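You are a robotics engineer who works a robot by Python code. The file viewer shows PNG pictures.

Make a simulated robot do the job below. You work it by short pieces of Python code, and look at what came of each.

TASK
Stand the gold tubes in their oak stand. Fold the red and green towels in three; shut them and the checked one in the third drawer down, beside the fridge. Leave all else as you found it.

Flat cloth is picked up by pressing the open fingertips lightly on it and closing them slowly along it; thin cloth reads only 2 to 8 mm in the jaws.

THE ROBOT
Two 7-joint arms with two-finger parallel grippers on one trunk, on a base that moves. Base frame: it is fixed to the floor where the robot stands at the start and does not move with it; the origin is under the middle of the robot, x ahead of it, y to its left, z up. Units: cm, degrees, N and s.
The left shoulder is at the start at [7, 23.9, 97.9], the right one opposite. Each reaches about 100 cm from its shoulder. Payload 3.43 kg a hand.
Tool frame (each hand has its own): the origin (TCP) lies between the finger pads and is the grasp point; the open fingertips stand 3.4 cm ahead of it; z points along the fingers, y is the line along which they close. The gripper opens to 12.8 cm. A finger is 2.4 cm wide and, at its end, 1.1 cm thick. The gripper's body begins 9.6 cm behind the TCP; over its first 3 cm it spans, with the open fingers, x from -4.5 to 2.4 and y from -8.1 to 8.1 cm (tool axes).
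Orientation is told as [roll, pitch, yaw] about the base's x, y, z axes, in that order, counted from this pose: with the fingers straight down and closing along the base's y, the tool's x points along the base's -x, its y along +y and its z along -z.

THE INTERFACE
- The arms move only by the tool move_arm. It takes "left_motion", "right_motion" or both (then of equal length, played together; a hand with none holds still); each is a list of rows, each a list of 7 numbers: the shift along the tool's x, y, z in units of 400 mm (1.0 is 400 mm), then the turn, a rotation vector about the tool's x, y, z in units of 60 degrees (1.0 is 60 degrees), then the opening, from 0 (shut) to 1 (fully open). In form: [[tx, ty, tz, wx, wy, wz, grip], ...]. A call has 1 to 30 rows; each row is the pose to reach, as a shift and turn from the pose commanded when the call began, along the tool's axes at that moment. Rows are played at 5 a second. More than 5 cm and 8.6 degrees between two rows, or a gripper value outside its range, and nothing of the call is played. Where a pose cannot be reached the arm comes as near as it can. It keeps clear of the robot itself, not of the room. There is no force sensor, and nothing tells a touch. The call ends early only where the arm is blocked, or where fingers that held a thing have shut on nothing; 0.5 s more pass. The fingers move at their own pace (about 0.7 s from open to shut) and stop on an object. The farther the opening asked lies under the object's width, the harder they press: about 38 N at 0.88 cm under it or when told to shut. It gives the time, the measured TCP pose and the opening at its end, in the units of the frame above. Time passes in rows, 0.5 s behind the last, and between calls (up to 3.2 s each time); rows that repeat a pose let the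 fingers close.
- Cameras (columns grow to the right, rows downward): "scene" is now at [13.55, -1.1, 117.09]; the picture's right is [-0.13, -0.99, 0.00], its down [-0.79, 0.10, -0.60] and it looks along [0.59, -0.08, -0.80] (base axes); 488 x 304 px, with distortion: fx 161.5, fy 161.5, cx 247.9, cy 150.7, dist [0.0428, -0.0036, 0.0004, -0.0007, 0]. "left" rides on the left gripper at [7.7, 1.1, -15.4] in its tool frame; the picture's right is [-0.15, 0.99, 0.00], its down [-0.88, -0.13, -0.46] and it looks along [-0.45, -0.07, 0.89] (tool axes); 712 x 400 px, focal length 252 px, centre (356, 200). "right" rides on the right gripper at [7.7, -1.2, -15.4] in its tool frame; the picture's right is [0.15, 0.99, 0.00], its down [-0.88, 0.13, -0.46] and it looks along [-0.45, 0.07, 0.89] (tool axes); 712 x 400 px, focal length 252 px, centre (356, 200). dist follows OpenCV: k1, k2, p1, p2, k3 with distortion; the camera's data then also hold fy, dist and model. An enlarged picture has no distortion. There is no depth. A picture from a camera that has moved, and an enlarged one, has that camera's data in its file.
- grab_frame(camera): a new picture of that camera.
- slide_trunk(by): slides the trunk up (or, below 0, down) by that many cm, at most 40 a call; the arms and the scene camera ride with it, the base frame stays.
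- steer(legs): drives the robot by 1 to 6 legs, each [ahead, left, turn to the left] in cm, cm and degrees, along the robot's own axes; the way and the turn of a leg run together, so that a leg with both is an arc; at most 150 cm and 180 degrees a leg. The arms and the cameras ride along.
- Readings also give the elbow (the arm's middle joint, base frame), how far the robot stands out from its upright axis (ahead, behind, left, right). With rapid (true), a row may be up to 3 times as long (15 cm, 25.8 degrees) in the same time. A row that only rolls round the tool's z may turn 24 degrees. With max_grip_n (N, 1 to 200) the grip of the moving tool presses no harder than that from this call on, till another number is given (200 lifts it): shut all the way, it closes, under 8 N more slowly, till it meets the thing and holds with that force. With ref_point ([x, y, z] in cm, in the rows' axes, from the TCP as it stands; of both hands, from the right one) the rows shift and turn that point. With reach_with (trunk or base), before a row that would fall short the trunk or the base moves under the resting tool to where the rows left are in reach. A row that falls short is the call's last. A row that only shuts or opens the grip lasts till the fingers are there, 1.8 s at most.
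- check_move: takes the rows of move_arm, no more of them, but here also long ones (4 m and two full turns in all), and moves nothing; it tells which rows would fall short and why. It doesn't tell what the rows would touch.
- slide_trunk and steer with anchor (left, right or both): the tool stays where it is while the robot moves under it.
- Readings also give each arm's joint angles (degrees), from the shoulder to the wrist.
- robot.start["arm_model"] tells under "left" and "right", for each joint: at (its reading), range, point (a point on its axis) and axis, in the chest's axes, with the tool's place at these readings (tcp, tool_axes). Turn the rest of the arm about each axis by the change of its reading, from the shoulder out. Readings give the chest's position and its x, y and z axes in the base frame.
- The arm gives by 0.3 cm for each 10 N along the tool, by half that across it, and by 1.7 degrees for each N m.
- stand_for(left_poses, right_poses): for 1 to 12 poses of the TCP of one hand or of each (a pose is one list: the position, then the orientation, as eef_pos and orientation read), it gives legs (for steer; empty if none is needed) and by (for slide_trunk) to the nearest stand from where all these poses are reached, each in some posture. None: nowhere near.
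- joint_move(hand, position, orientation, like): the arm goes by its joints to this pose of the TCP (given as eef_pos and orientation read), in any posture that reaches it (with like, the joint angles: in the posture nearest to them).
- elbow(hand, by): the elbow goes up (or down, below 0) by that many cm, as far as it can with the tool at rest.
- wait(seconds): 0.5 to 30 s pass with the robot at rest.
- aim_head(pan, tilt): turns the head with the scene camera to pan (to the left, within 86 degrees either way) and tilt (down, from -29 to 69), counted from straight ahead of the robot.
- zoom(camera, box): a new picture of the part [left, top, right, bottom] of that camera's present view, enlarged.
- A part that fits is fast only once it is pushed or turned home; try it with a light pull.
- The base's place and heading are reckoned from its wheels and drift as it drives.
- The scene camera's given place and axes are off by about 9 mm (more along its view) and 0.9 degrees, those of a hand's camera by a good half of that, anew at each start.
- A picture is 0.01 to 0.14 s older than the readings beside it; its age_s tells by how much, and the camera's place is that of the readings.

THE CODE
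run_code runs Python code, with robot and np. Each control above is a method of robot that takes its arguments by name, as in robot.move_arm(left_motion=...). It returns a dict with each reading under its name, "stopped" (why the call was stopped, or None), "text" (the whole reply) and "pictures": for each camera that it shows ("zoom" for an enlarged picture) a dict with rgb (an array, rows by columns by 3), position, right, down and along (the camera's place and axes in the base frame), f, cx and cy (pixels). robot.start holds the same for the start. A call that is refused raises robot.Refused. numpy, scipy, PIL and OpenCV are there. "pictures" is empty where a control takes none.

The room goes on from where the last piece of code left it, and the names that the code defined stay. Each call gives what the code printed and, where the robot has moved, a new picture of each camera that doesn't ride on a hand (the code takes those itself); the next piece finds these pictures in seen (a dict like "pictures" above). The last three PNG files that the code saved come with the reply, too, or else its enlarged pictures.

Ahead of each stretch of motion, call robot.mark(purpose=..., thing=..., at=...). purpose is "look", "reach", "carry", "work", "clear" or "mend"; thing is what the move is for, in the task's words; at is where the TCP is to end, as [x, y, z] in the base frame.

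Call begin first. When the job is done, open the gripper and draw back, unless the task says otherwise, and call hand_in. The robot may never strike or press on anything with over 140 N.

Request:
begin()

```text
The code runs in /workdir/runs/start0.
time_s: 0.0
left_eef_pos: [53.25, 20.43, 64.88]
left_orientation: [0.0, 0.0, 0.1]
left_finger_gap: 12.79
left_joint angles: [65.2, 42.4, -71.9, 115.5, 73.8, -98.3, 69.1]
left_elbow: [38.01, 50.5, 84.7]
right_eef_pos: [45.39, -25.7, 62.72]
right_orientation: [0.0, 0.0, 0.0]
right_finger_gap: 12.79
right_joint angles: [56.9, 53.1, -69.1, 128.8, 70.8, -96.8, 70.9]
right_elbow: [31.2, -56.4, 83.5]
trunk travel left (down, up): [-46.0, 48.0]
robot x, y, heading: [0.07, -0.16, -0.1]
stands out: [58.0, 30.0, 58.0, 64.0]
chest position: [0.36, -0.03, 97.91]
chest axes: [[1.0, 0.0, -0.0037], [0.0, 1.0, 0.0003], [0.0037, -0.0003, 1.0]]
head pan, tilt: [-7.5, 53.0]
at 0 s; pictures: scene
```

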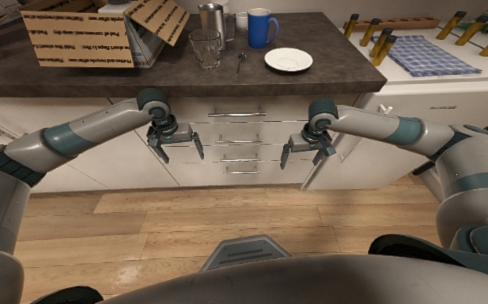

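```python
print(robot.start.keys())
print(robot.start['text'] if 'text' in robot.start else '')
print(robot.start['arm_model'])
from PIL import Image
def save(p,name,scale=1):
    im=Image.fromarray(p['rgb'])
    if scale!=1: im=im.resize((int(im.width*scale),int(im.height*scale)),Image.LANCZOS)
    im.save(name)
r=robot.grab_frame(camera='scene'); 
print({k:v for k,v in r['pictures']['scene'].items() if k!='rgb'})
save(r['pictures']['scene'],'s.png',3)
r=robot.zoom(camera='scene',box=[328,0,488,100]); save(r['pictures']['zoom'],'z1.png'); print(r['text'], r['pictures']['zoom']['rgb'].shape)
r=robot.zoom(camera='scene',box=[160,80,330,200]); save(r['pictures']['zoom'],'z2.png')
```

```text
dict_keys(['stopped', 'text', 'time_s', 'left_eef_pos', 'left_orientation', 'left_finger_gap', 'left_joint angles', 'left_elbow', 'right_eef_pos', 'right_orientation', 'right_finger_gap', 'right_joint angles', 'right_elbow', 'trunk travel left (down, up)', 'robot x, y, heading', 'stands out', 'chest position', 'chest axes', 'head pan, tilt', 'pictures', 'arm_model'])
time_s: 0.0
left_eef_pos: [53.25, 20.43, 64.88]
left_orientation: [0.0, 0.0, 0.1]
left_finger_gap: 12.79
left_joint angles: [65.2, 42.4, -71.9, 115.5, 73.8, -98.3, 69.1]
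left_elbow: [38.01, 50.5, 84.7]
right_eef_pos: [45.39, -25.7, 62.72]
right_orientation: [0.0, 0.0, 0.0]
right_finger_gap: 12.79
right_joint angles: [56.9, 53.1, -69.1, 128.8, 70.8, -96.8, 70.9]
right_elbow: [31.2, -56.4, 83.5]
trunk travel left (down, up): [-46.0, 48.0]
robot x, y, heading: [0.07, -0.16, -0.1]
stands out: [58.0, 30.0, 58.0, 64.0]
chest position: [0.36, -0.03, 97.91]
chest axes: [[1.0, 0.0, -0.0037], [0.0, 1.0, 0.0003], [0.0037, -0.0003, 1.0]]
head pan, tilt: [-7.5, 53.0]
{'left': {'at': [65.16, 42.4, -71.86, 115.49, 73.76, -98.31, 69.1], 'range': [[-66.0, 170.0], [-23.0, 147.0], [-147.0, 147.0], [2.0, 144.0], [-164.0, 164.0], [-115.0, 115.0], [-172.0, 172.0]], 'point': [[6.64, 16.35, 0.06], [6.64, 23.97, 0.05], [15.27, 32.63, -3.9], [37.72, 50.56, -13.08], [44.51, 41.61, -12.38], [52.62, 20.47, -9.01], [52.65, 20.47, -14.51]], 'axis': [[0.0, -1.0, 0.0003], [0.4167, 0.0002, 0.909], [-0.6713, -0.6742, 0.3079], [-0.2051, -0.2302, -0.9513], [-0.3539, 0.9236, -0.1472], [-0.9335, -0.3586, -0.0059], [-0.0065, 0.0005, 1.0]], 'slides': [False, False, False, False, False, False, False], 'tcp': [52.77, 20.46, -32.61], 'tool_axes': [[-1.0, -0.0021, -0.0065], [-0.0021, 1.0, -0.0005], [0.0065, -0.0005, -1.0]]}, 'right': {'at': [56.9, 53.13, -69.12, 128.82, 70.79, -96.82, 70.93], 'range': [[-66.0, 170.0], [-23.0, 147.0], [-147.0, 147.0], [2.0, 144.0], [-164.0, 164.0], [-115.0, 115.0], [-172.0, 172.0]], 'point': [[6.64, -16.3, 0.06], [6.64, -23.92, 0.07], [13.12, -34.2, -4.12], [30.91, -56.36, -14.23], [37.36, -47.14, -13.98], [44.77, -25.67, -11.21], [44.81, -25.67, -16.71]], 'axis': [[0.0, -1.0, 0.0003], [-0.543, -0.0002, -0.8397], [0.5039, -0.8, -0.3256], [0.268, -0.2136, 0.9394], [0.3239, 0.9383, 0.1209], [0.945, -0.327, 0.0062], [0.0066, 0.0001, -1.0]], 'slides': [False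, False, False, False, False, False, False], 'tcp': [44.93, -25.66, -34.81], 'tool_axes': [[-1.0, 0.0004, -0.0066], [0.0004, 1.0, 0.0001], [0.0066, 0.0001, -1.0]]}}
{'position': array([ 13.55,  -1.1 , 117.09]), 'right': array([-1.311e-01, -9.914e-01,  2.000e-04]), 'down': array([-0.7936,  0.1048, -0.5993]), 'along': array([ 0.5942, -0.0787, -0.8005]), 'f': 161.5, 'cx': 247.9, 'cy': 150.7, 'fy': 161.5, 'dist': array([ 0.0428, -0.0036,  0.0004, -0.0007,  0.    ]), 'model': 'radial', 'age_s': 0.028}
3.16 times; it has an f, cx and cy of its own (308, 488, 3)
at 0 s; pictures: s.png, z1.png, z2.png
```

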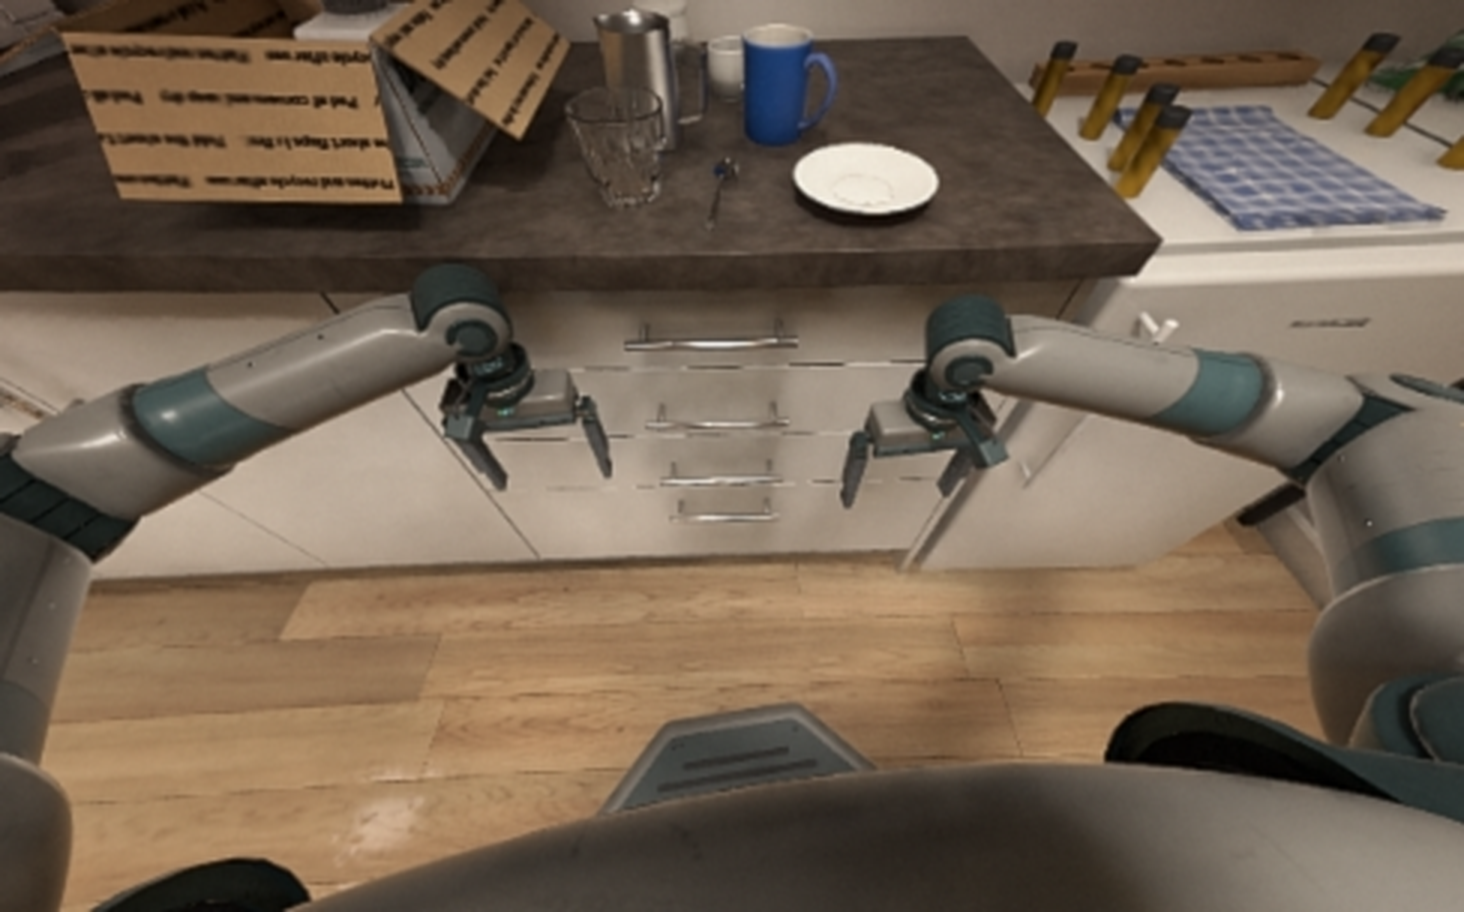

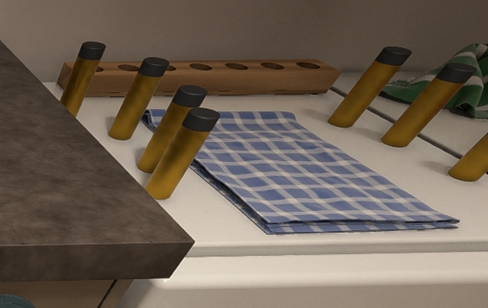

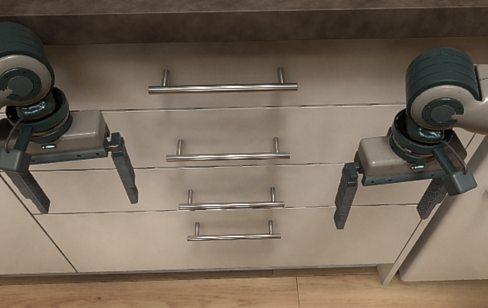

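```python
S0=robot.grab_frame(camera='scene')['pictures']['scene']
Z0=robot.zoom(camera='scene',box=[328,0,488,100])['pictures']['zoom']
ZD0=robot.zoom(camera='scene',box=[180,90,300,190])['pictures']['zoom']
robot.mark(purpose='look',thing='towels and tubes',at=[45.4,-25.7,62.7])
r=robot.aim_head(pan=-48,tilt=28); print(r['text'])
S1=robot.grab_frame(camera='scene')['pictures']['scene']; save(S1,'s.png',3)
```

```text
time_s: 1.5
left_eef_pos: [53.22, 20.42, 64.9]
left_orientation: [0.0, 0.1, 0.1]
left_finger_gap: 12.79
left_joint angles: [65.2, 42.4, -71.8, 115.5, 73.8, -98.4, 69.1]
left_elbow: [38.01, 50.5, 84.7]
right_eef_pos: [45.36, -25.7, 62.73]
right_orientation: [0.1, 0.1, 0.0]
right_finger_gap: 12.79
right_joint angles: [56.9, 53.1, -69.1, 128.8, 70.9, -96.8, 70.9]
right_elbow: [31.2, -56.4, 83.6]
trunk travel left (down, up): [-46.0, 48.0]
robot x, y, heading: [0.07, -0.16, -0.1]
stands out: [58.0, 30.0, 58.0, 64.0]
chest position: [0.36, -0.03, 97.91]
chest axes: [[1.0, 0.0, -0.0037], [0.0, 1.0, 0.0003], [0.0037, -0.0003, 1.0]]
head pan, tilt: [-48.1, 28.0]
at 1 s; pictures: scene, s.png
```

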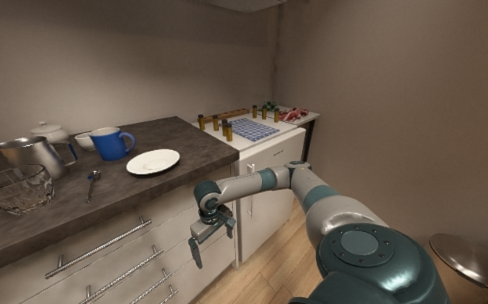

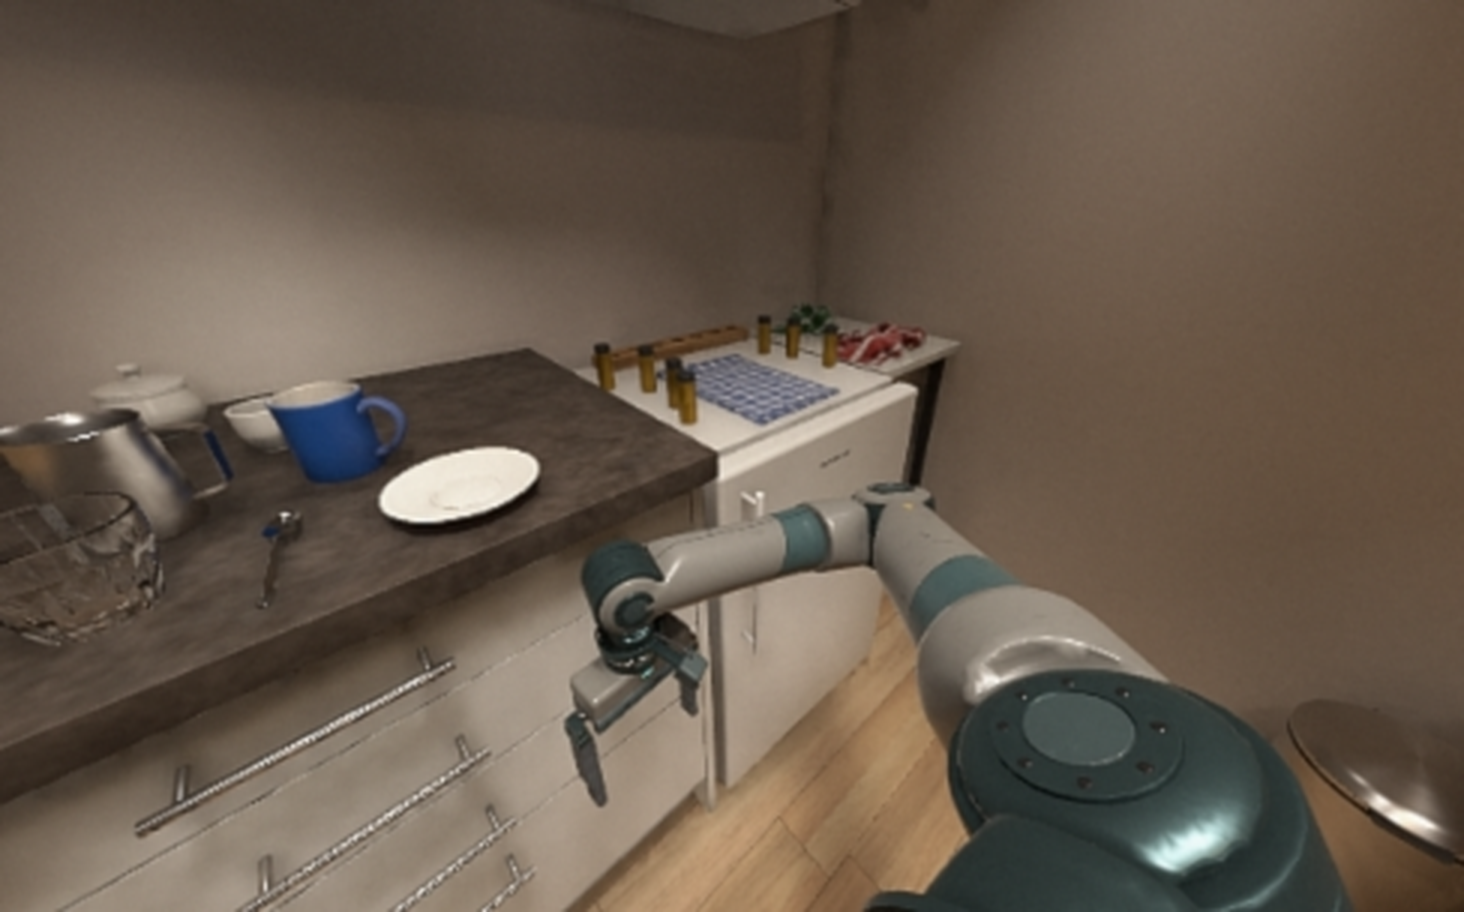

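```python
def zoom(cam,box,name,scale=2):
    p=robot.zoom(camera=cam,box=box)['pictures']['zoom']; save(p,name,scale); return p
Z1=zoom('scene',[185,85,325,165],'z1.png',3)
Z1b=zoom('scene',[245,90,325,140],'z2.png',3)
print({k:v for k,v in S1.items() if k!='rgb'})
print({k:v for k,v in Z1.items() if k!='rgb'})
save(Z0,'z3.png',3)
```

```text
{'position': array([ 12.29,  -7.66, 121.17]), 'right': array([-0.7442, -0.668 ,  0.0025]), 'down': array([-0.3171,  0.3499, -0.8815]), 'along': array([ 0.5879, -0.6568, -0.4723]), 'f': 161.5, 'cx': 247.9, 'cy': 150.7, 'fy': 161.5, 'dist': array([ 0.0428, -0.0036,  0.0004, -0.0007,  0.    ]), 'model': 'radial', 'age_s': 0.03}
{'position': array([ 12.29,  -7.66, 121.17]), 'right': array([-0.7442, -0.668 ,  0.0025]), 'down': array([-0.3171,  0.3499, -0.8815]), 'along': array([ 0.5879, -0.6568, -0.4723]), 'f': 567.5, 'cx': 219.3, 'cy': 243.7, 'age_s': 0.03}
at 1 s; pictures: z1.png, z2.png, z3.png
```

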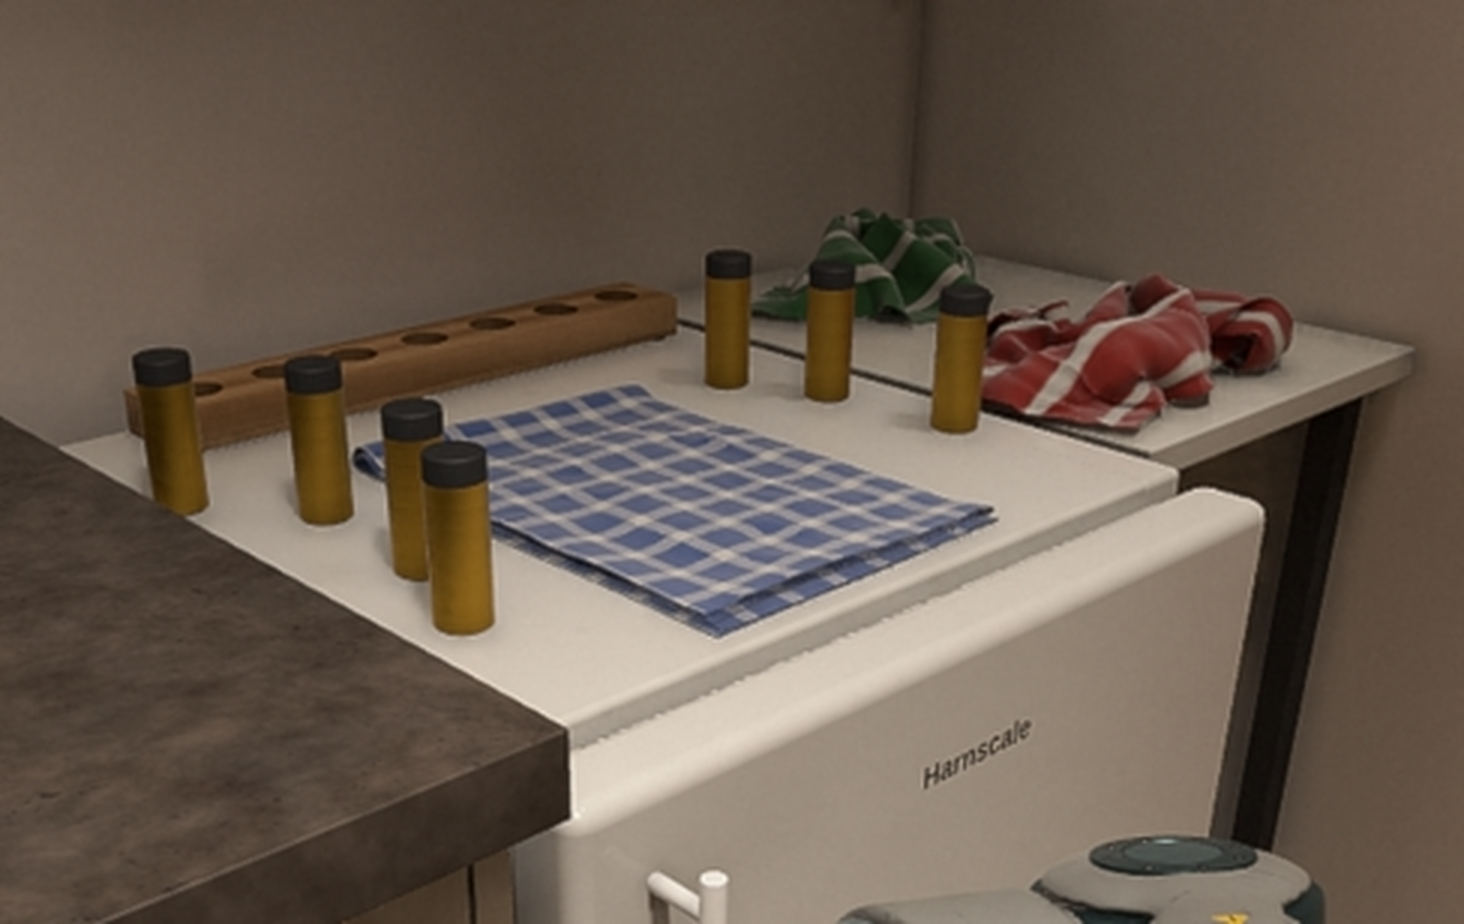

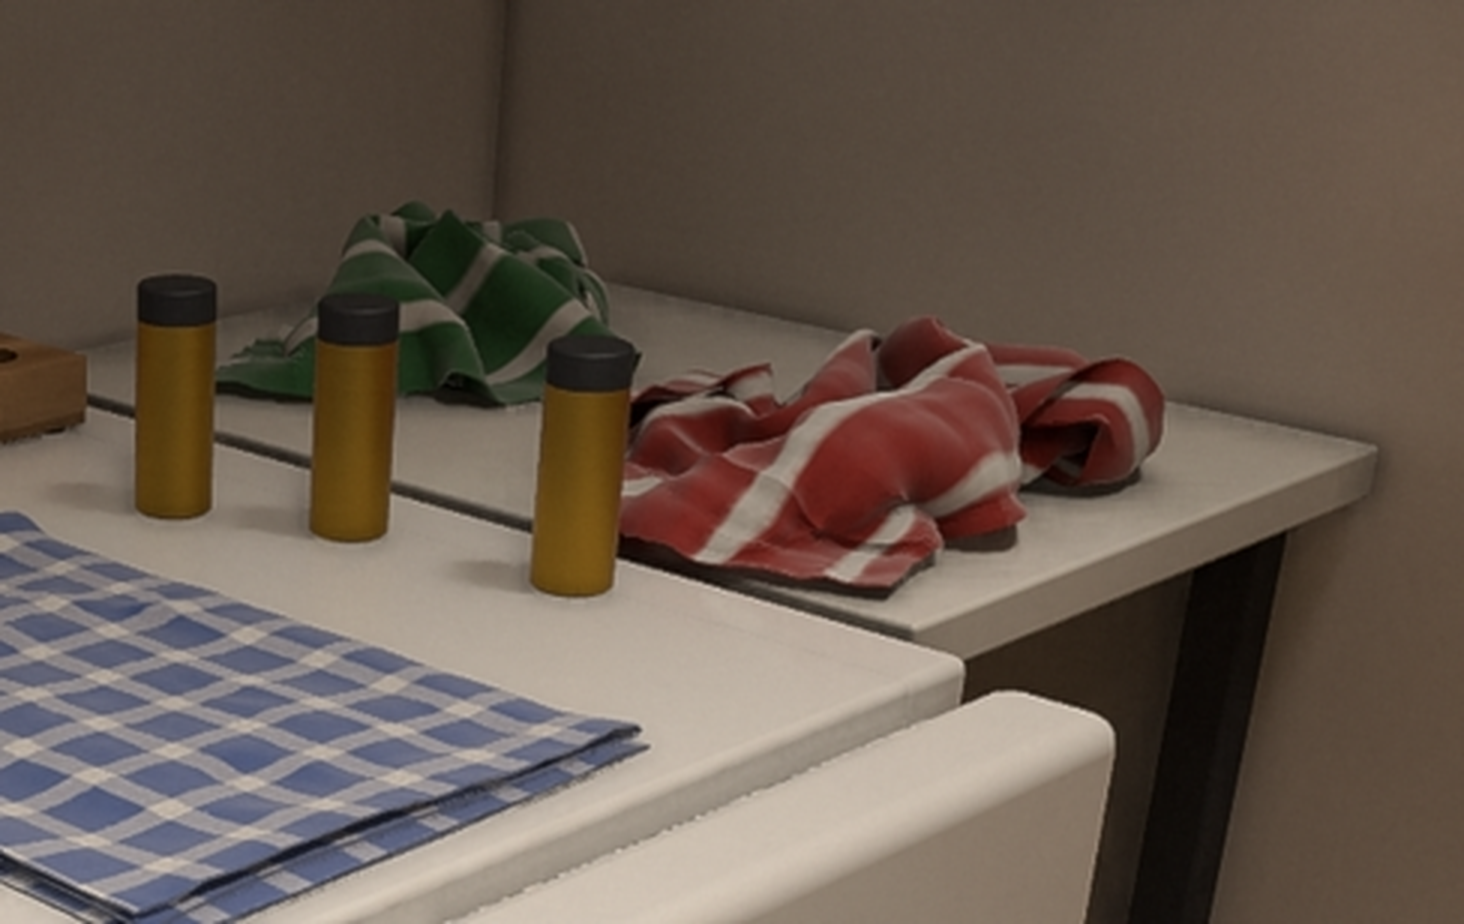

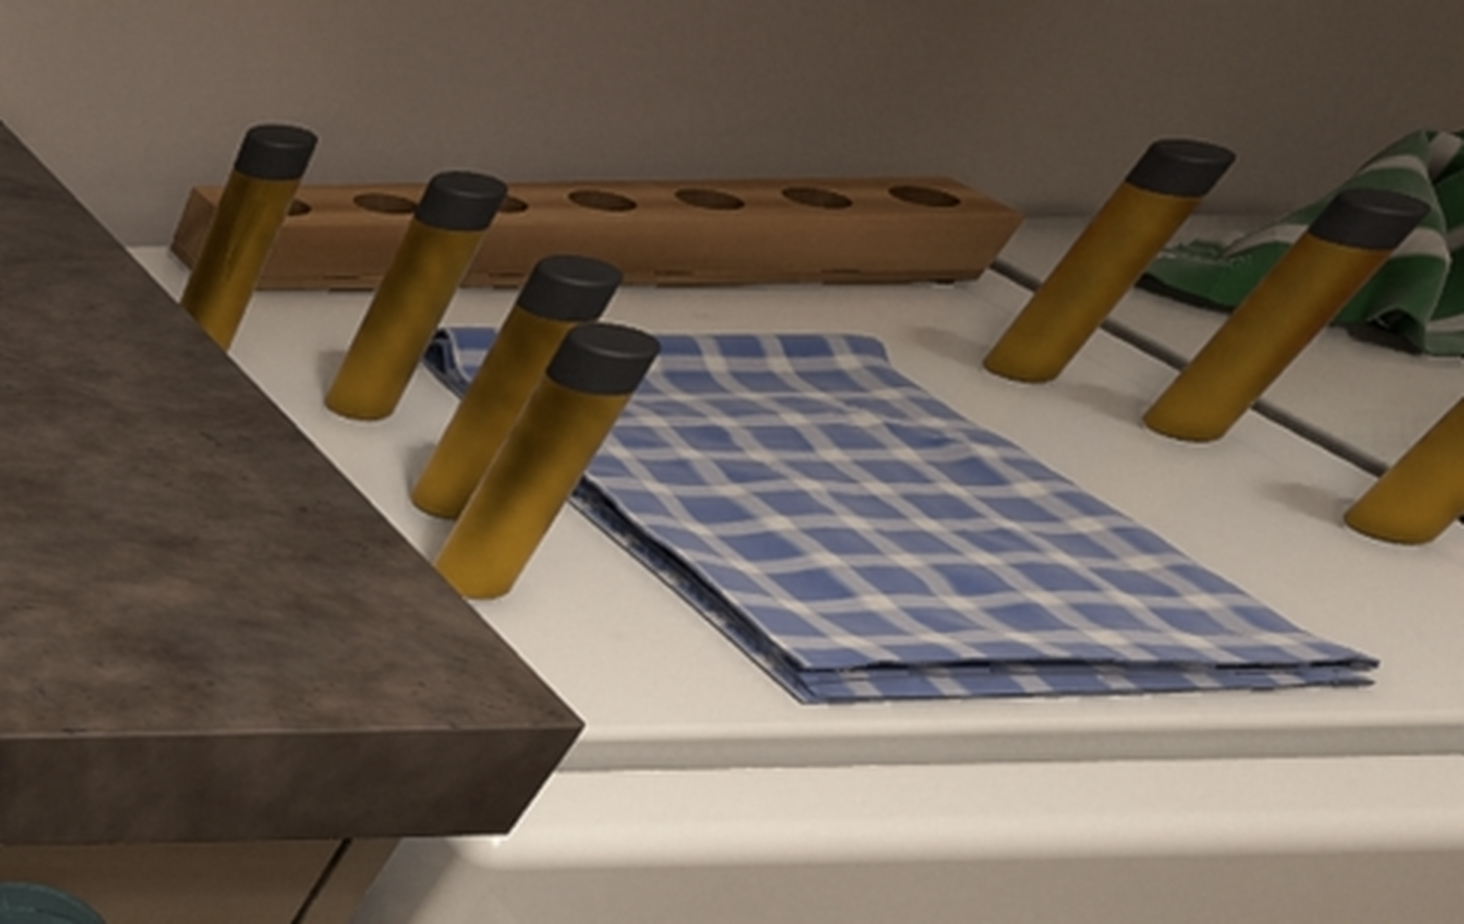

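```python
import cv2
from scipy.spatial.transform import Rotation as Rot
np.set_printoptions(precision=2,suppress=True,linewidth=150)
def ray(p,u,v,s=1):
    u=(u+0.5)/s-0.5; v=(v+0.5)/s-0.5
    if 'dist' in p and p['dist'] is not None:
        K=np.array([[p['f'],0,p['cx']],[0,p.get('fy',p['f']),p['cy']],[0,0,1.]])
        x,y=cv2.undistortPointsIter(np.array([[[u,v]]],float),K,np.array(p['dist'],float),None,None,(3,100,1e-9))[0,0]
    else: x=(u-p['cx'])/p['f']; y=(v-p['cy'])/p['f']
    d=np.array(p['along'])+x*np.array(p['right'])+y*np.array(p['down'])
    return np.array(p['position'],float),d/np.linalg.norm(d)
def onz(p,u,v,z,s=1):
    o,d=ray(p,u,v,s); return o+d*(z-o[2])/d[2]
def onplane(p,u,v,n,c,s=1):
    o,d=ray(p,u,v,s); n=np.array(n,float); return o+d*(c-o@n)/(d@n)
def tri(*rays):
    A=np.zeros((3,3));b=np.zeros(3)
    for o,d in rays:
        M=np.eye(3)-np.outer(d,d);A+=M;b+=M@o
    X=np.linalg.solve(A,b)
    return X,[round(float(np.linalg.norm(np.cross(X-o,d))),2) for o,d in rays]
def proj(p,X,s=1):
    X=np.array(X,float)-p['position']; z=X@p['along']; x=X@p['right']/z; y=X@p['down']/z
    if 'dist' in p and p['dist'] is not None:
        k1,k2,p1,p2,k3=p['dist']; r2=x*x+y*y; g=1+k1*r2+k2*r2**2+k3*r2**3
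        x,y=x*g+2*p1*x*y+p2*(r2+2*x*x),y*g+p1*(r2+2*y*y)+2*p2*x*y
    u=p['f']*x+p['cx']; v=p.get('fy',p['f'])*y+p['cy']
    return np.array([(u+.5)*s-.5,(v+.5)*s-.5])
print('counter corner',tri(ray(Z0,585,722,3),ray(Z1,567,725,3)))
print('towel corner',tri(ray(Z0,805,702,3),ray(Z1,718,636,3)))
print('towel corner',tri(ray(Z0,1377,682,3),ray(Z1,997,519,3)))
print('tube top',tri(ray(Z0,612,338,3),ray(Z1,454,451,3)))
print('floor cab',onz(S0,540,562,0,3),onz(S0,900,556,0,3),onz(S0,100,583,0,3))
print('floor fridge',onz(S0,905,570,0,3),onz(S0,1130,570,0,3),onz(S1,712,810,0,3),onz(S1,868,665,0,3))
print('floor wall',onz(S1,915,600,0,3),onz(S0,1235,525,0,3),onz(S0,1320,610,0,3))
for z in (85,88,90,92):
  print(z,'counter',onz(S0,1160,240,z,3),onz(S0,5,255,z,3),onz(S0,968,37,z,3),onz(S1,716,452,z,3),onz(S1,528,349,z,3))
for z in (80,82,85,88):
  print(z,'fridge',onz(Z1,1175,470,z,3),onz(Z1,1412,348,z,3),onz(Z1,915,240,z,3),onz(Z1,570,727,z,3))
Z2=zoom('scene',[400,190,488,304],'z1.png',2)
```

```text
counter corner (array([ 56.62, -51.28,  88.39]), [0.2, 0.2])
towel corner (array([ 66.32, -72.57,  82.08]), [0.23, 0.23])
towel corner (array([ 63.92, -96.94,  82.53]), [0.23, 0.23])
tube top (array([ 78.52, -64.96,  91.75]), [0.27, 0.27])
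floor cab [72.79 43.92 -0.  ] [ 62.17 -48.17   0.  ] [ 82.26 145.15  -0.  ]
floor fridge [ 58.32 -48.17   0.  ] [  51.62 -103.51    0.  ] [ 56.96 -47.13   0.  ] [  49.66 -103.35    0.  ]
floor wall [  50.66 -136.76    0.  ] [  60.2  -137.49    0.  ] [  37.54 -139.96    0.  ]
85 counter [ 62.04 -56.84  85.  ] [74.15 70.91 85.  ] [140.37 -65.65  85.  ] [ 60.93 -55.18  85.  ] [136.85 -62.78  85.  ]
88 counter [ 57.51 -51.63  88.  ] [68.49 64.18 88.  ] [128.52 -59.62  88.  ] [ 56.9  -51.24  88.  ] [126.52 -58.21  88.  ]
90 counter [ 54.49 -48.15  90.  ] [64.71 59.69 90.  ] [120.61 -55.59  90.  ] [ 54.21 -48.61  90.  ] [119.64 -55.16  90.  ]
92 counter [ 51.46 -44.68  92.  ] [60.93 55.2  92.  ] [112.71 -51.57  92.  ] [ 51.52 -45.98  92.  ] [112.75 -52.11  92.  ]
80 fridge [  62.69 -119.6    80.  ] [  62.22 -163.56   80.  ] [ 119.91 -170.42   80.  ] [ 67.3  -62.25  80.  ]
82 fridge [  60.24 -114.17   82.  ] [  59.79 -155.99   82.  ] [ 114.69 -162.52   82.  ] [ 64.63 -59.6   82.  ]
85 fridge [  56.57 -106.01   85.  ] [  56.15 -144.63   85.  ] [ 106.84 -150.66   85.  ] [ 60.62 -55.62  85.  ]
88 fridge [ 52.9  -97.85  88.  ] [  52.52 -133.27   88.  ] [  99.  -138.8   88. ] [ 56.61 -51.65  88.  ]
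at 1 s; pictures: z1.png
```

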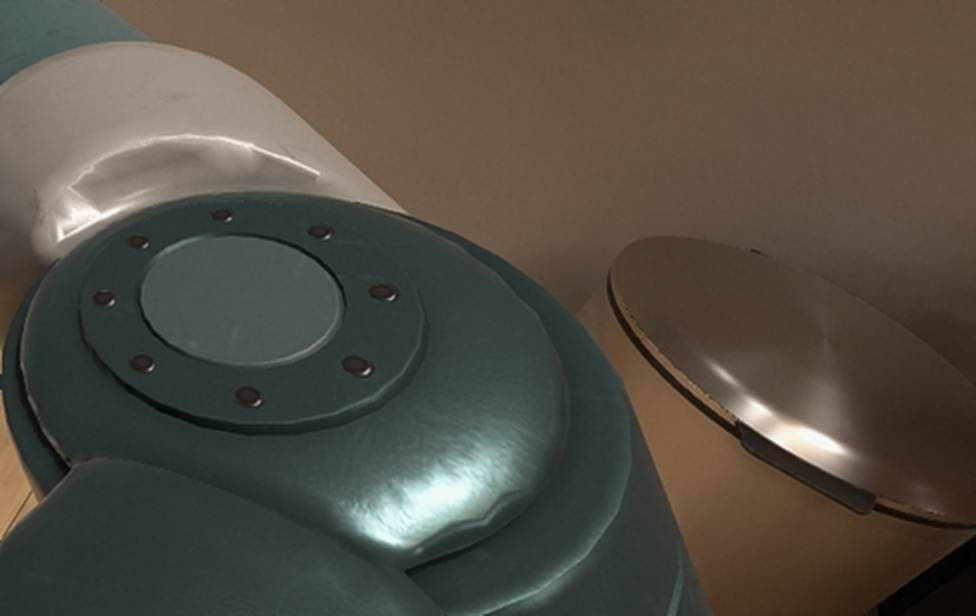

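```python
th=np.radians(-6.0)
U=np.array([np.cos(th),np.sin(th),0]);V=np.array([-np.sin(th),np.cos(th),0]);Zv=np.array([0,0,1.])
def uv(X): X=np.array(X);return np.array([X@U,X@V,X[2]])
def xy(u,v,z): return u*U+v*V+z*Zv
for z in (30,45,60,65): print('bin',z,uv(onz(S1,1288,720,z,3)),uv(onz(S1,1460,860,z,3)),uv(onz(S1,1340,702,z,3)))
print('cup',uv(onplane(S1,745,37,U,123,3)),uv(onplane(S1,860,3,V,-135,3)),uv(onplane(S1,745,37,V,-135,3)))
for z in (0,10,20,30): print('base',z,onz(S0,670,722,z,3),onz(S0,800,705,z,3),onz(S0,600,815,z,3),onz(S0,878,768,z,3))
L0=robot.grab_frame(camera='left')['pictures']['left'];R0=robot.grab_frame(camera='right')['pictures']['right']
save(L0,'l.png',2);save(R0,'r.png',2)
print({k:v for k,v in L0.items() if k!='rgb'})
```

```text
bin 30 [ -11.05 -125.72   30.  ] [ -29.3  -114.05   30.  ] [ -17.14 -138.66   30.  ]
bin 45 [  -7.09 -106.08   45.  ] [-22.34 -96.33  45.  ] [ -12.18 -116.89   45.  ]
bin 60 [ -3.13 -86.43  60.  ] [-15.37 -78.61  60.  ] [ -7.22 -95.12  60.  ]
bin 65 [ -1.81 -79.89  65.  ] [-13.05 -72.7   65.  ] [ -5.56 -87.86  65.  ]
cup [ 123.   -105.73  151.92] [ 113.26 -135.    160.67] [ 155.38 -135.    160.97]
base 0 [32.21 12.3   0.  ] [ 31.69 -15.56   0.  ] [18.73 25.96  0.  ] [ 18.81 -28.8    0.  ]
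base 10 [30.62 11.16 10.  ] [ 30.14 -14.33  10.  ] [18.29 23.64 10.  ] [ 18.36 -26.44  10.  ]
base 20 [29.03 10.01 20.  ] [ 28.59 -13.09  20.  ] [17.84 21.33 20.  ] [ 17.92 -24.07  20.  ]
base 30 [27.43  8.87 30.  ] [ 27.04 -11.86  30.  ] [17.4  19.02 30.  ] [ 17.47 -21.7   30.  ]
{'position': array([45.61, 21.58, 80.22]), 'right': array([ 0.15,  0.99, -0.  ]), 'down': array([ 0.88, -0.13,  0.45]), 'along': array([ 0.45, -0.07, -0.89]), 'f': 252.5, 'cx': 356.0, 'cy': 200.0, 'age_s': 0.047}
at 1 s; pictures: l.png, r.png
```

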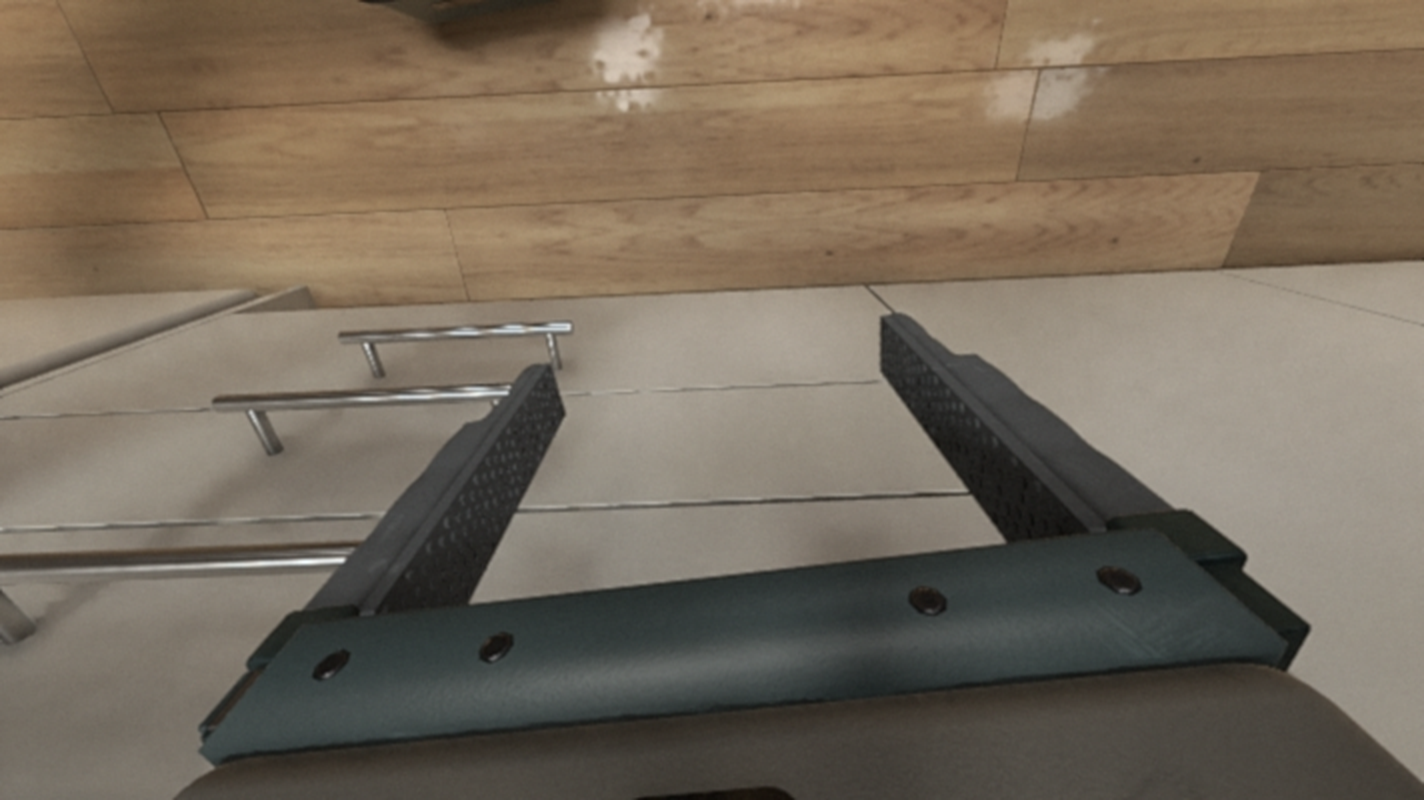

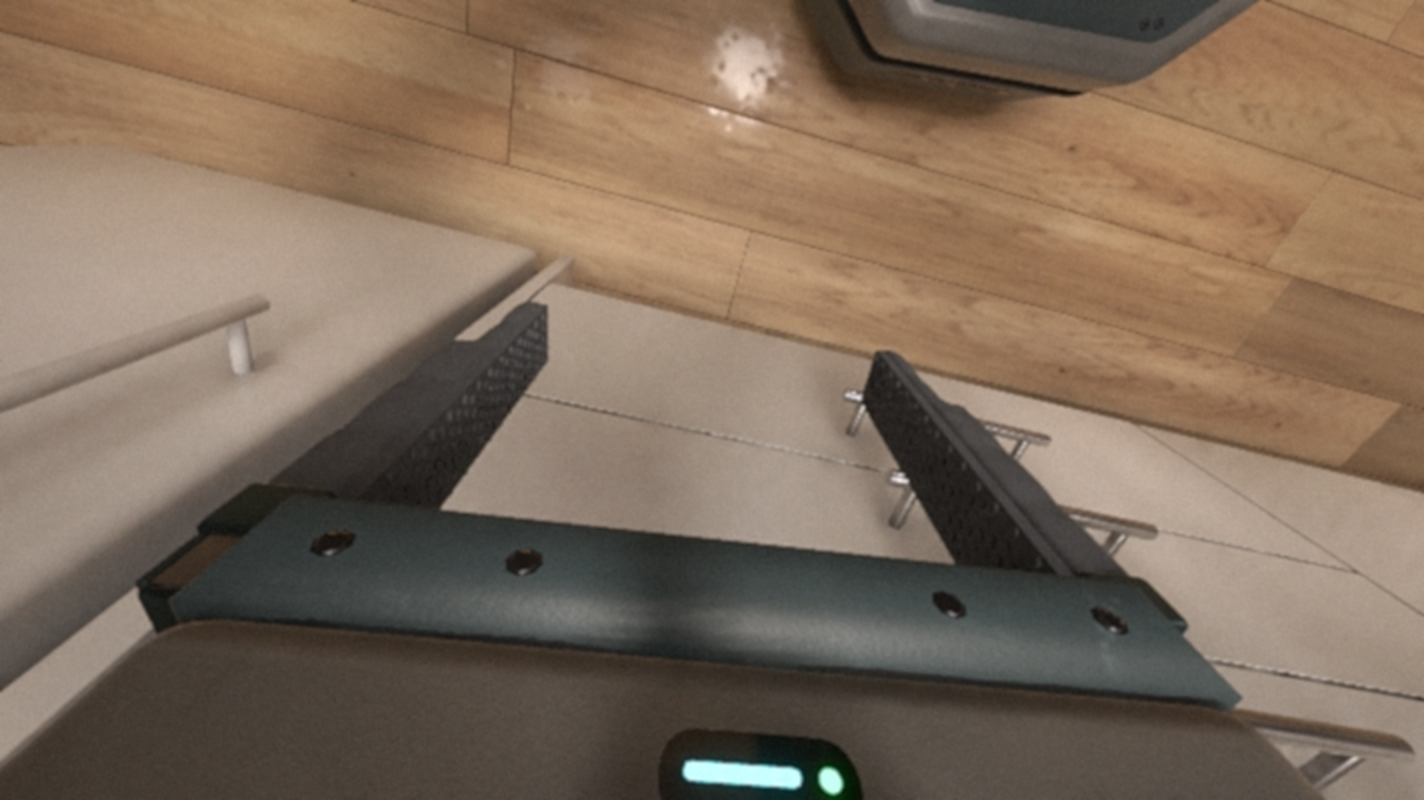

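```python
for n,rs in dict(h3R=(ray(S0,781,478,3),ray(L0,213,404,2),ray(R0,889,478,2)),h3L=(ray(S0,661,481,3),ray(R0,1158,532,2)),h4R=(ray(S0,778,516,3),ray(L0,340,337,2),ray(R0,845,396,2)),h4L=(ray(S0,670,518,3),ray(L0,572,327,2),ray(R0,1050,440,2)),h2L=(ray(S0,646,425,3),ray(R0,1412,748,2)),cornerL=(ray(S0,540,558,3),ray(L0,865,286,2),ray(R0,1137,424,2)),post=(ray(S0,903,570,3),ray(L0,304,286,2),ray(R0,572,258,2))).items():
    X,e=tri(*rs); print(n,X,uv(X),e)
a=onz(L0,10,229,0,2);b=onz(L0,1258,171,0,2);print(np.degrees(np.arctan2(b[0]-a[0],b[1]-a[1])))
a=onz(R0,10,32,0,2);b=onz(R0,1400,402,0,2);print(np.degrees(np.arctan2(b[0]-a[0],b[1]-a[1])))
print('base',onz(R0,878,55,3,2),onz(R0,1082,93,3,2))
AM=robot.start['arm_model']
def fk(hand,q,chest=None,full=False):
    m=AM[hand]; T=np.eye(4); pts=[];axs=[]
    for i in range(7):
        p=np.array(m['point'][i]);a=np.array(m['axis'][i]);a=a/np.linalg.norm(a)
        pts.append(T[:3,:3]@p+T[:3,3]); axs.append(T[:3,:3]@a)
        R=Rot.from_rotvec(a*np.radians(q[i]-m['at'][i])).as_matrix()
        Ti=np.eye(4);Ti[:3,:3]=R;Ti[:3,3]=p-R@p; T=T@Ti
    P=T[:3,:3]@np.array(m['tcp'])+T[:3,3]; R=T[:3,:3]@np.array(m['tool_axes']).T
    if full: return P,R,np.array(pts),np.array(axs)
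    return P,R
P,R,pts,axs=fk('right',AM['right']['at'],full=True);print(P,R,pts, np.linalg.norm(pts[3]-pts[1]),np.linalg.norm(pts[5]-pts[3]))
print(fk('right',[0,0,0,2,0,0,0],full=True))
```

```text
h3R [ 55.8  -12.64  51.27] [56.81 -6.74 51.27] [0.67, 0.06, 0.63]
h3L [57.16  6.53 52.  ] [56.16 12.47 52.  ] [0.76, 0.76]
h4R [ 55.78 -12.68  38.93] [56.8  -6.78 38.93] [0.65, 0.22, 0.48]
h4L [57.83  7.16 38.74] [56.76 13.17 38.74] [0.95, 0.39, 0.76]
h2L [57.16  6.79 65.81] [56.14 12.73 65.81] [0.8, 0.8]
cornerL [64.69 38.06 16.06] [60.36 44.62 16.06] [0.9, 0.41, 0.73]
post [ 56.46 -45.8    1.5 ] [ 60.93 -39.65   1.5 ] [1.63, 0.85, 0.85]
5.898245106023354
5.855306704431387
base [25.   -7.99  3.  ] [25.14 18.92  3.  ]
[ 44.93 -25.66 -34.81] [[-1.    0.    0.01]
 [ 0.    1.    0.  ]
 [-0.01  0.   -1.  ]] [[  6.64 -16.3    0.06]
 [  6.64 -23.92   0.07]
 [ 13.12 -34.2   -4.12]
 [ 30.91 -56.36 -14.23]
 [ 37.36 -47.14 -13.98]
 [ 44.77 -25.67 -11.21]
 [ 44.81 -25.67 -16.71]] 42.963664880920014 33.80970422822418
(array([   9.02,  -23.92, -100.1 ]), array([[-1.  ,  0.  ,  0.04],
       [ 0.  ,  1.  , -0.  ],
       [-0.04, -0.  , -1.  ]]), array([[  6.64, -16.3 ,   0.06],
       [  6.65, -23.92,   0.07],
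       [  6.69, -23.92, -12.79],
       [ 10.07, -23.92, -42.76],
       [  7.22, -23.92, -53.65],
       [  8.11, -23.92, -76.51],
       [  8.32, -23.92, -82.01]]), array([[ 0.  , -1.  ,  0.  ],
       [-1.  ,  0.  , -0.  ],
       [ 0.  , -0.  , -1.  ],
       [ 0.  , -1.  ,  0.  ],
       [ 0.04, -0.  , -1.  ],
       [-0.  , -1.  ,  0.  ],
       [ 0.04, -0.  , -1.  ]]))
at 1 s; pictures: none, as the robot has not moved
```

```python
th=np.radians(-5.9)
U=np.array([np.cos(th),np.sin(th),0]);V=np.array([-np.sin(th),np.cos(th),0])
R0m=np.diag([-1.,1,-1])
def Rof(o): return Rot.from_euler('xyz',o,degrees=True).as_matrix()@R0m
def ori(R): return Rot.from_matrix(R@R0m).as_euler('xyz',degrees=True)
ST={}
def upd(r):
    for k,v in r.items():
        if k not in('pictures','text'): ST[k]=v
    return r
upd(robot.start); upd(r if isinstance(r,dict) else {})
def pose(h): return np.array(ST[h+'_eef_pos'],float),Rof(ST[h+'_orientation'])
GR={'left':1.0,'right':1.0}; CMD={}
def brief(r=None):
    print('t',ST['time_s'],'stopped',ST.get('stopped'),'base',ST['robot x, y, heading'],'out',ST['stands out'],'chest z',ST['chest position'][2])
    for h in('left','right'): print(' ',h,'uv',uv(ST[h+'_eef_pos']),'ori',ST[h+'_orientation'],'gap',ST[h+'_finger_gap'],'q',ST[h+'_joint angles'],'elb',uv(ST[h+'_elbow']))
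def slerp(Ra,Rb,t): return Ra@Rot.from_rotvec(Rot.from_matrix(Ra.T@Rb).as_rotvec()*t).as_matrix()
def ang(Ra,Rb): return np.degrees(Rot.from_matrix(Ra.T@Rb).magnitude())
def torows(h,poses,base=None):
    P0,Ra=base if base is not None else pose(h)
    return [[*map(float,Ra.T@(P-P0)/40),*map(float,np.degrees(Rot.from_matrix(Ra.T@R).as_rotvec())/60),float(np.clip(g,0,1))] for P,R,g in poses]
def plan(wps,v=4.0,w=7.0,blend=3.0,ease=True,start=None,vs=None):
    """wps: {hand:[(P,R,g),...]} equal counts; returns {hand:[poses]} sampled on a rounded path. vs: per segment speed (cm/row)"""
    hs=list(wps); n=len(wps[hs[0]])
    W={h:[(start[h] if start and h in start else (*pose(h),GR[h]))]+[(np.array(p,float),R,g) for p,R,g in wps[h]] for h in hs}
    vs=vs or [v]*n
    dur=[max(max(np.linalg.norm(W[h][i+1][0]-W[h][i][0])/vs[i],ang(W[h][i][1],W[h][i+1][1])/w,abs(W[h][i+1][2]-W[h][i][2])/0.3,1e-3) for h in hs) for i in range(n)]
    cum=np.r_[0,np.cumsum(dur)]
    def lin(h,s):
        i=int(np.clip(np.searchsorted(cum,s,side='right')-1,0,n-1)); t=np.clip((s-cum[i])/dur[i],0,1); a,b=W[h][i],W[h][i+1]
        return a[0]+(b[0]-a[0])*t,slerp(a[1],b[1],t),a[2]+(b[2]-a[2])*t
    def at(h,s):
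        for i in range(1,n):
            b0=min(blend/vs[i-1],dur[i-1]/2);b1=min(blend/vs[i],dur[i]/2)
            if blend>0 and cum[i]-b0<s<cum[i]+b1:
                t=(s-cum[i]+b0)/(b0+b1); A=lin(h,cum[i]-b0);B=W[h][i];C=lin(h,cum[i]+b1)
                # time-consistent corner rounding
                tt=t
                return (1-tt)**2*A[0]+2*tt*(1-tt)*B[0]+tt**2*C[0],slerp(slerp(A[1],B[1],tt),slerp(B[1],C[1],tt),tt),lin(h,s)[2]
        return lin(h,s)
    T=cum[-1]; N=max(1,int(np.ceil(T+(1.2 if ease and T>0.8 else 0))))
    while True:
        if ease and N>2:
            wt=np.ones(N); wt[0]=0.5; wt[-1]=0.4
            if N>5: wt[1]=0.9; wt[-2]=0.8
        else: wt=np.ones(N)
        ss=np.cumsum(wt)/wt.sum()*T
        out={h:[at(h,s) for s in ss[:-1]]+[W[h][-1]] for h in hs}
        ok=True
        for h in hs:
            L=[W[h][0]]+out[h]
            for a,b in zip(L,L[1:]):
                if np.linalg.norm(a[0]-b[0])>4.85 or ang(a[1],b[1])>8.3: ok=False
        if ok: return out
        N+=1
def play(traj,usecmd=False,quiet=False,**kw):
    hs=list(traj); n=len(traj[hs[0]]); i=0
    while i<n:
        j=min(n,i+30)
        args={h+'_motion':torows(h,traj[h][i:j],CMD[h] if (usecmd or i>0) and h in CMD else None) for h in hs}
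        r=upd(robot.move_arm(**args,**kw))
        for h in hs: CMD[h]=traj[h][j-1][:2]; GR[h]=traj[h][j-1][2]
        extra=[l for l in r['text'].split('\n') if not any(l.startswith(k) for k in('time_s','left_','right_','trunk','robot x','stands','chest','head'))]
        if r['stopped'] or extra: print('!!',r['stopped'],extra)
        if r['stopped']: break
        i=j
    if not quiet: brief()
    return r
def go(usecmd=False,quiet=False,v=4.0,w=7.0,blend=3.0,vs=None,kw={},**wps):
    st={h:(*CMD[h],GR[h]) for h in wps if h in CMD} if usecmd else None
    return play(plan(wps,v=v,w=w,blend=blend,vs=vs,start=st),usecmd=usecmd,quiet=quiet,**kw)
def pic(cam,name=None,scale=2):
    p=robot.grab_frame(camera=cam)['pictures'][cam]
    if name: save(p,name,scale)
    return p
robot.mark(purpose='reach',thing='gold tubes',at=[46,22,106])
go(left=[([46,22,66],Rof([0,0,0]),1)],right=[([46,-22,66],Rof([0,0,0]),1)])
upd(robot.slide_trunk(by=38)); brief()
S2=pic('scene','s.png',3)
```

```text
!! None ["left joints allow a turn about the tool's z of: [250.0, -100.0]", "right joints allow a turn about the tool's z of: [100.0, -250.0]"]
t 3.4 stopped None base [0.07, -0.16, -0.1] out [51.0, 30.0, 62.0, 61.0] chest z 97.91
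  left uv [43.43 26.64 66.04] ori [0.0, 0.1, 0.1] gap 12.79 q [63.0, 48.1, -70.8, 129.3, 75.1, -99.9, 77.0] elb [29.29 57.02 84.9 ]
  right uv [ 47.98 -17.15  66.07] ori [0.0, 0.1, 0.0] gap 12.79 q [60.9, 47.5, -68.0, 129.2, 74.6, -101.7, 76.4] elb [ 40.12 -49.64  83.8 ]
t 8.9 stopped None base [0.07, -0.16, -0.1] out [51.0, 30.0, 62.0, 61.0] chest z 135.91
  left uv [ 43.48  26.61 103.98] ori [0.0, 0.1, 0.1] gap 12.79 q [63.1, 48.1, -71.1, 129.4, 75.1, -99.7, 77.2] elb [ 29.28  57.11 122.9 ]
  right uv [ 48.03 -17.13 103.99] ori [0.0, 0.1, 0.0] gap 12.79 q [60.8, 47.5, -68.1, 129.4, 74.6, -101.6, 76.5] elb [ 40.12 -49.64 121.8 ]
at 9 s; pictures: scene, s.png
```

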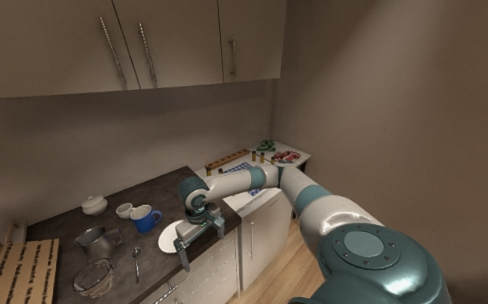

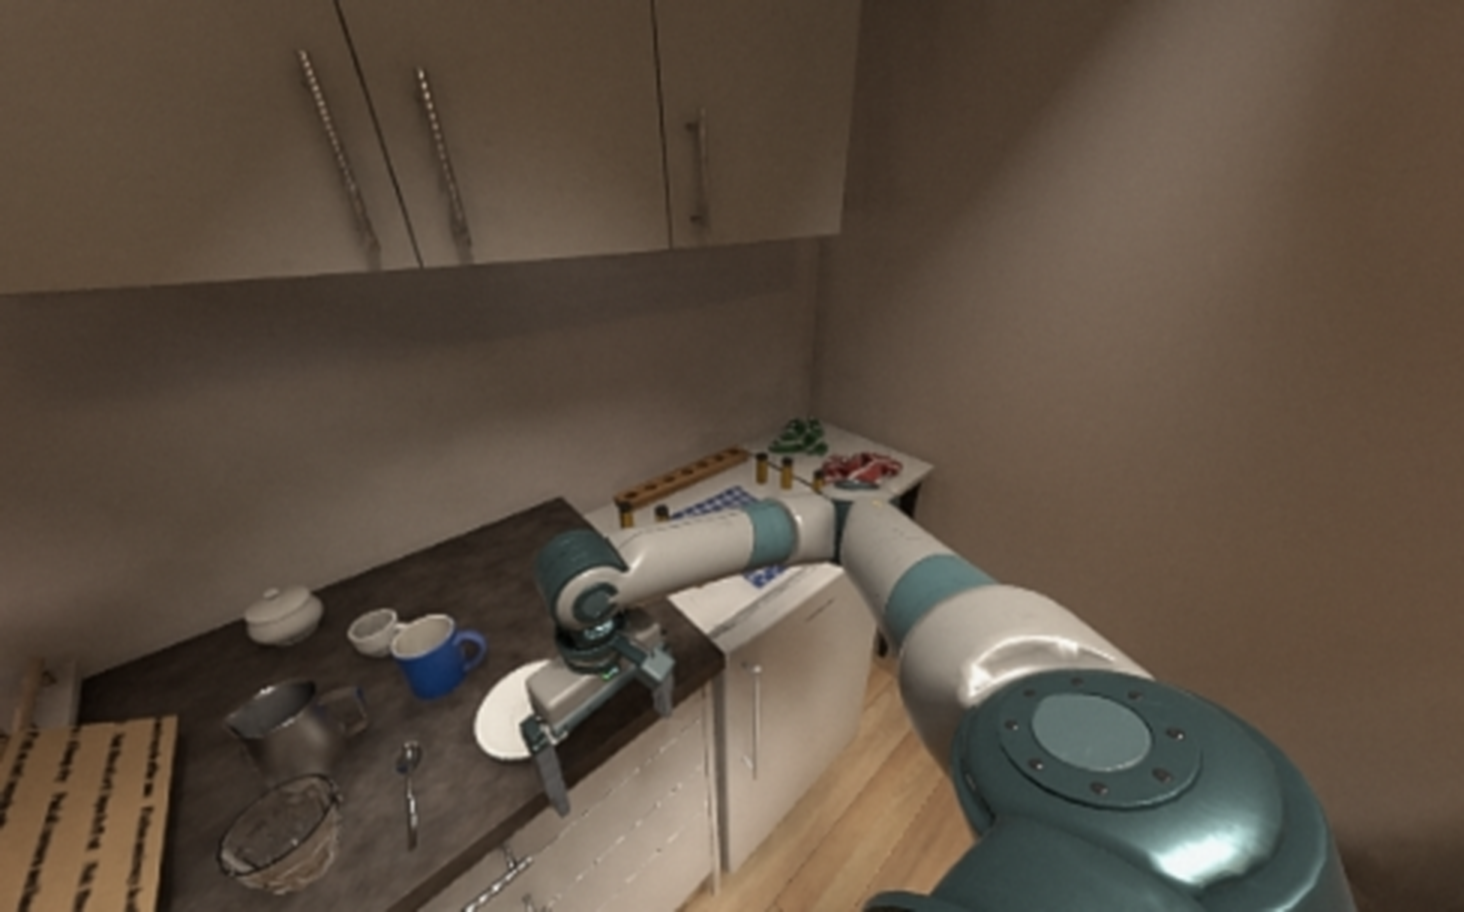

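```python
Z2=zoom('scene',[195,130,325,210],'z1.png',3)
Z2b=zoom('scene',[200,170,320,300],'z2.png',3)
```

```text
at 9 s; pictures: z1.png, z2.png
```

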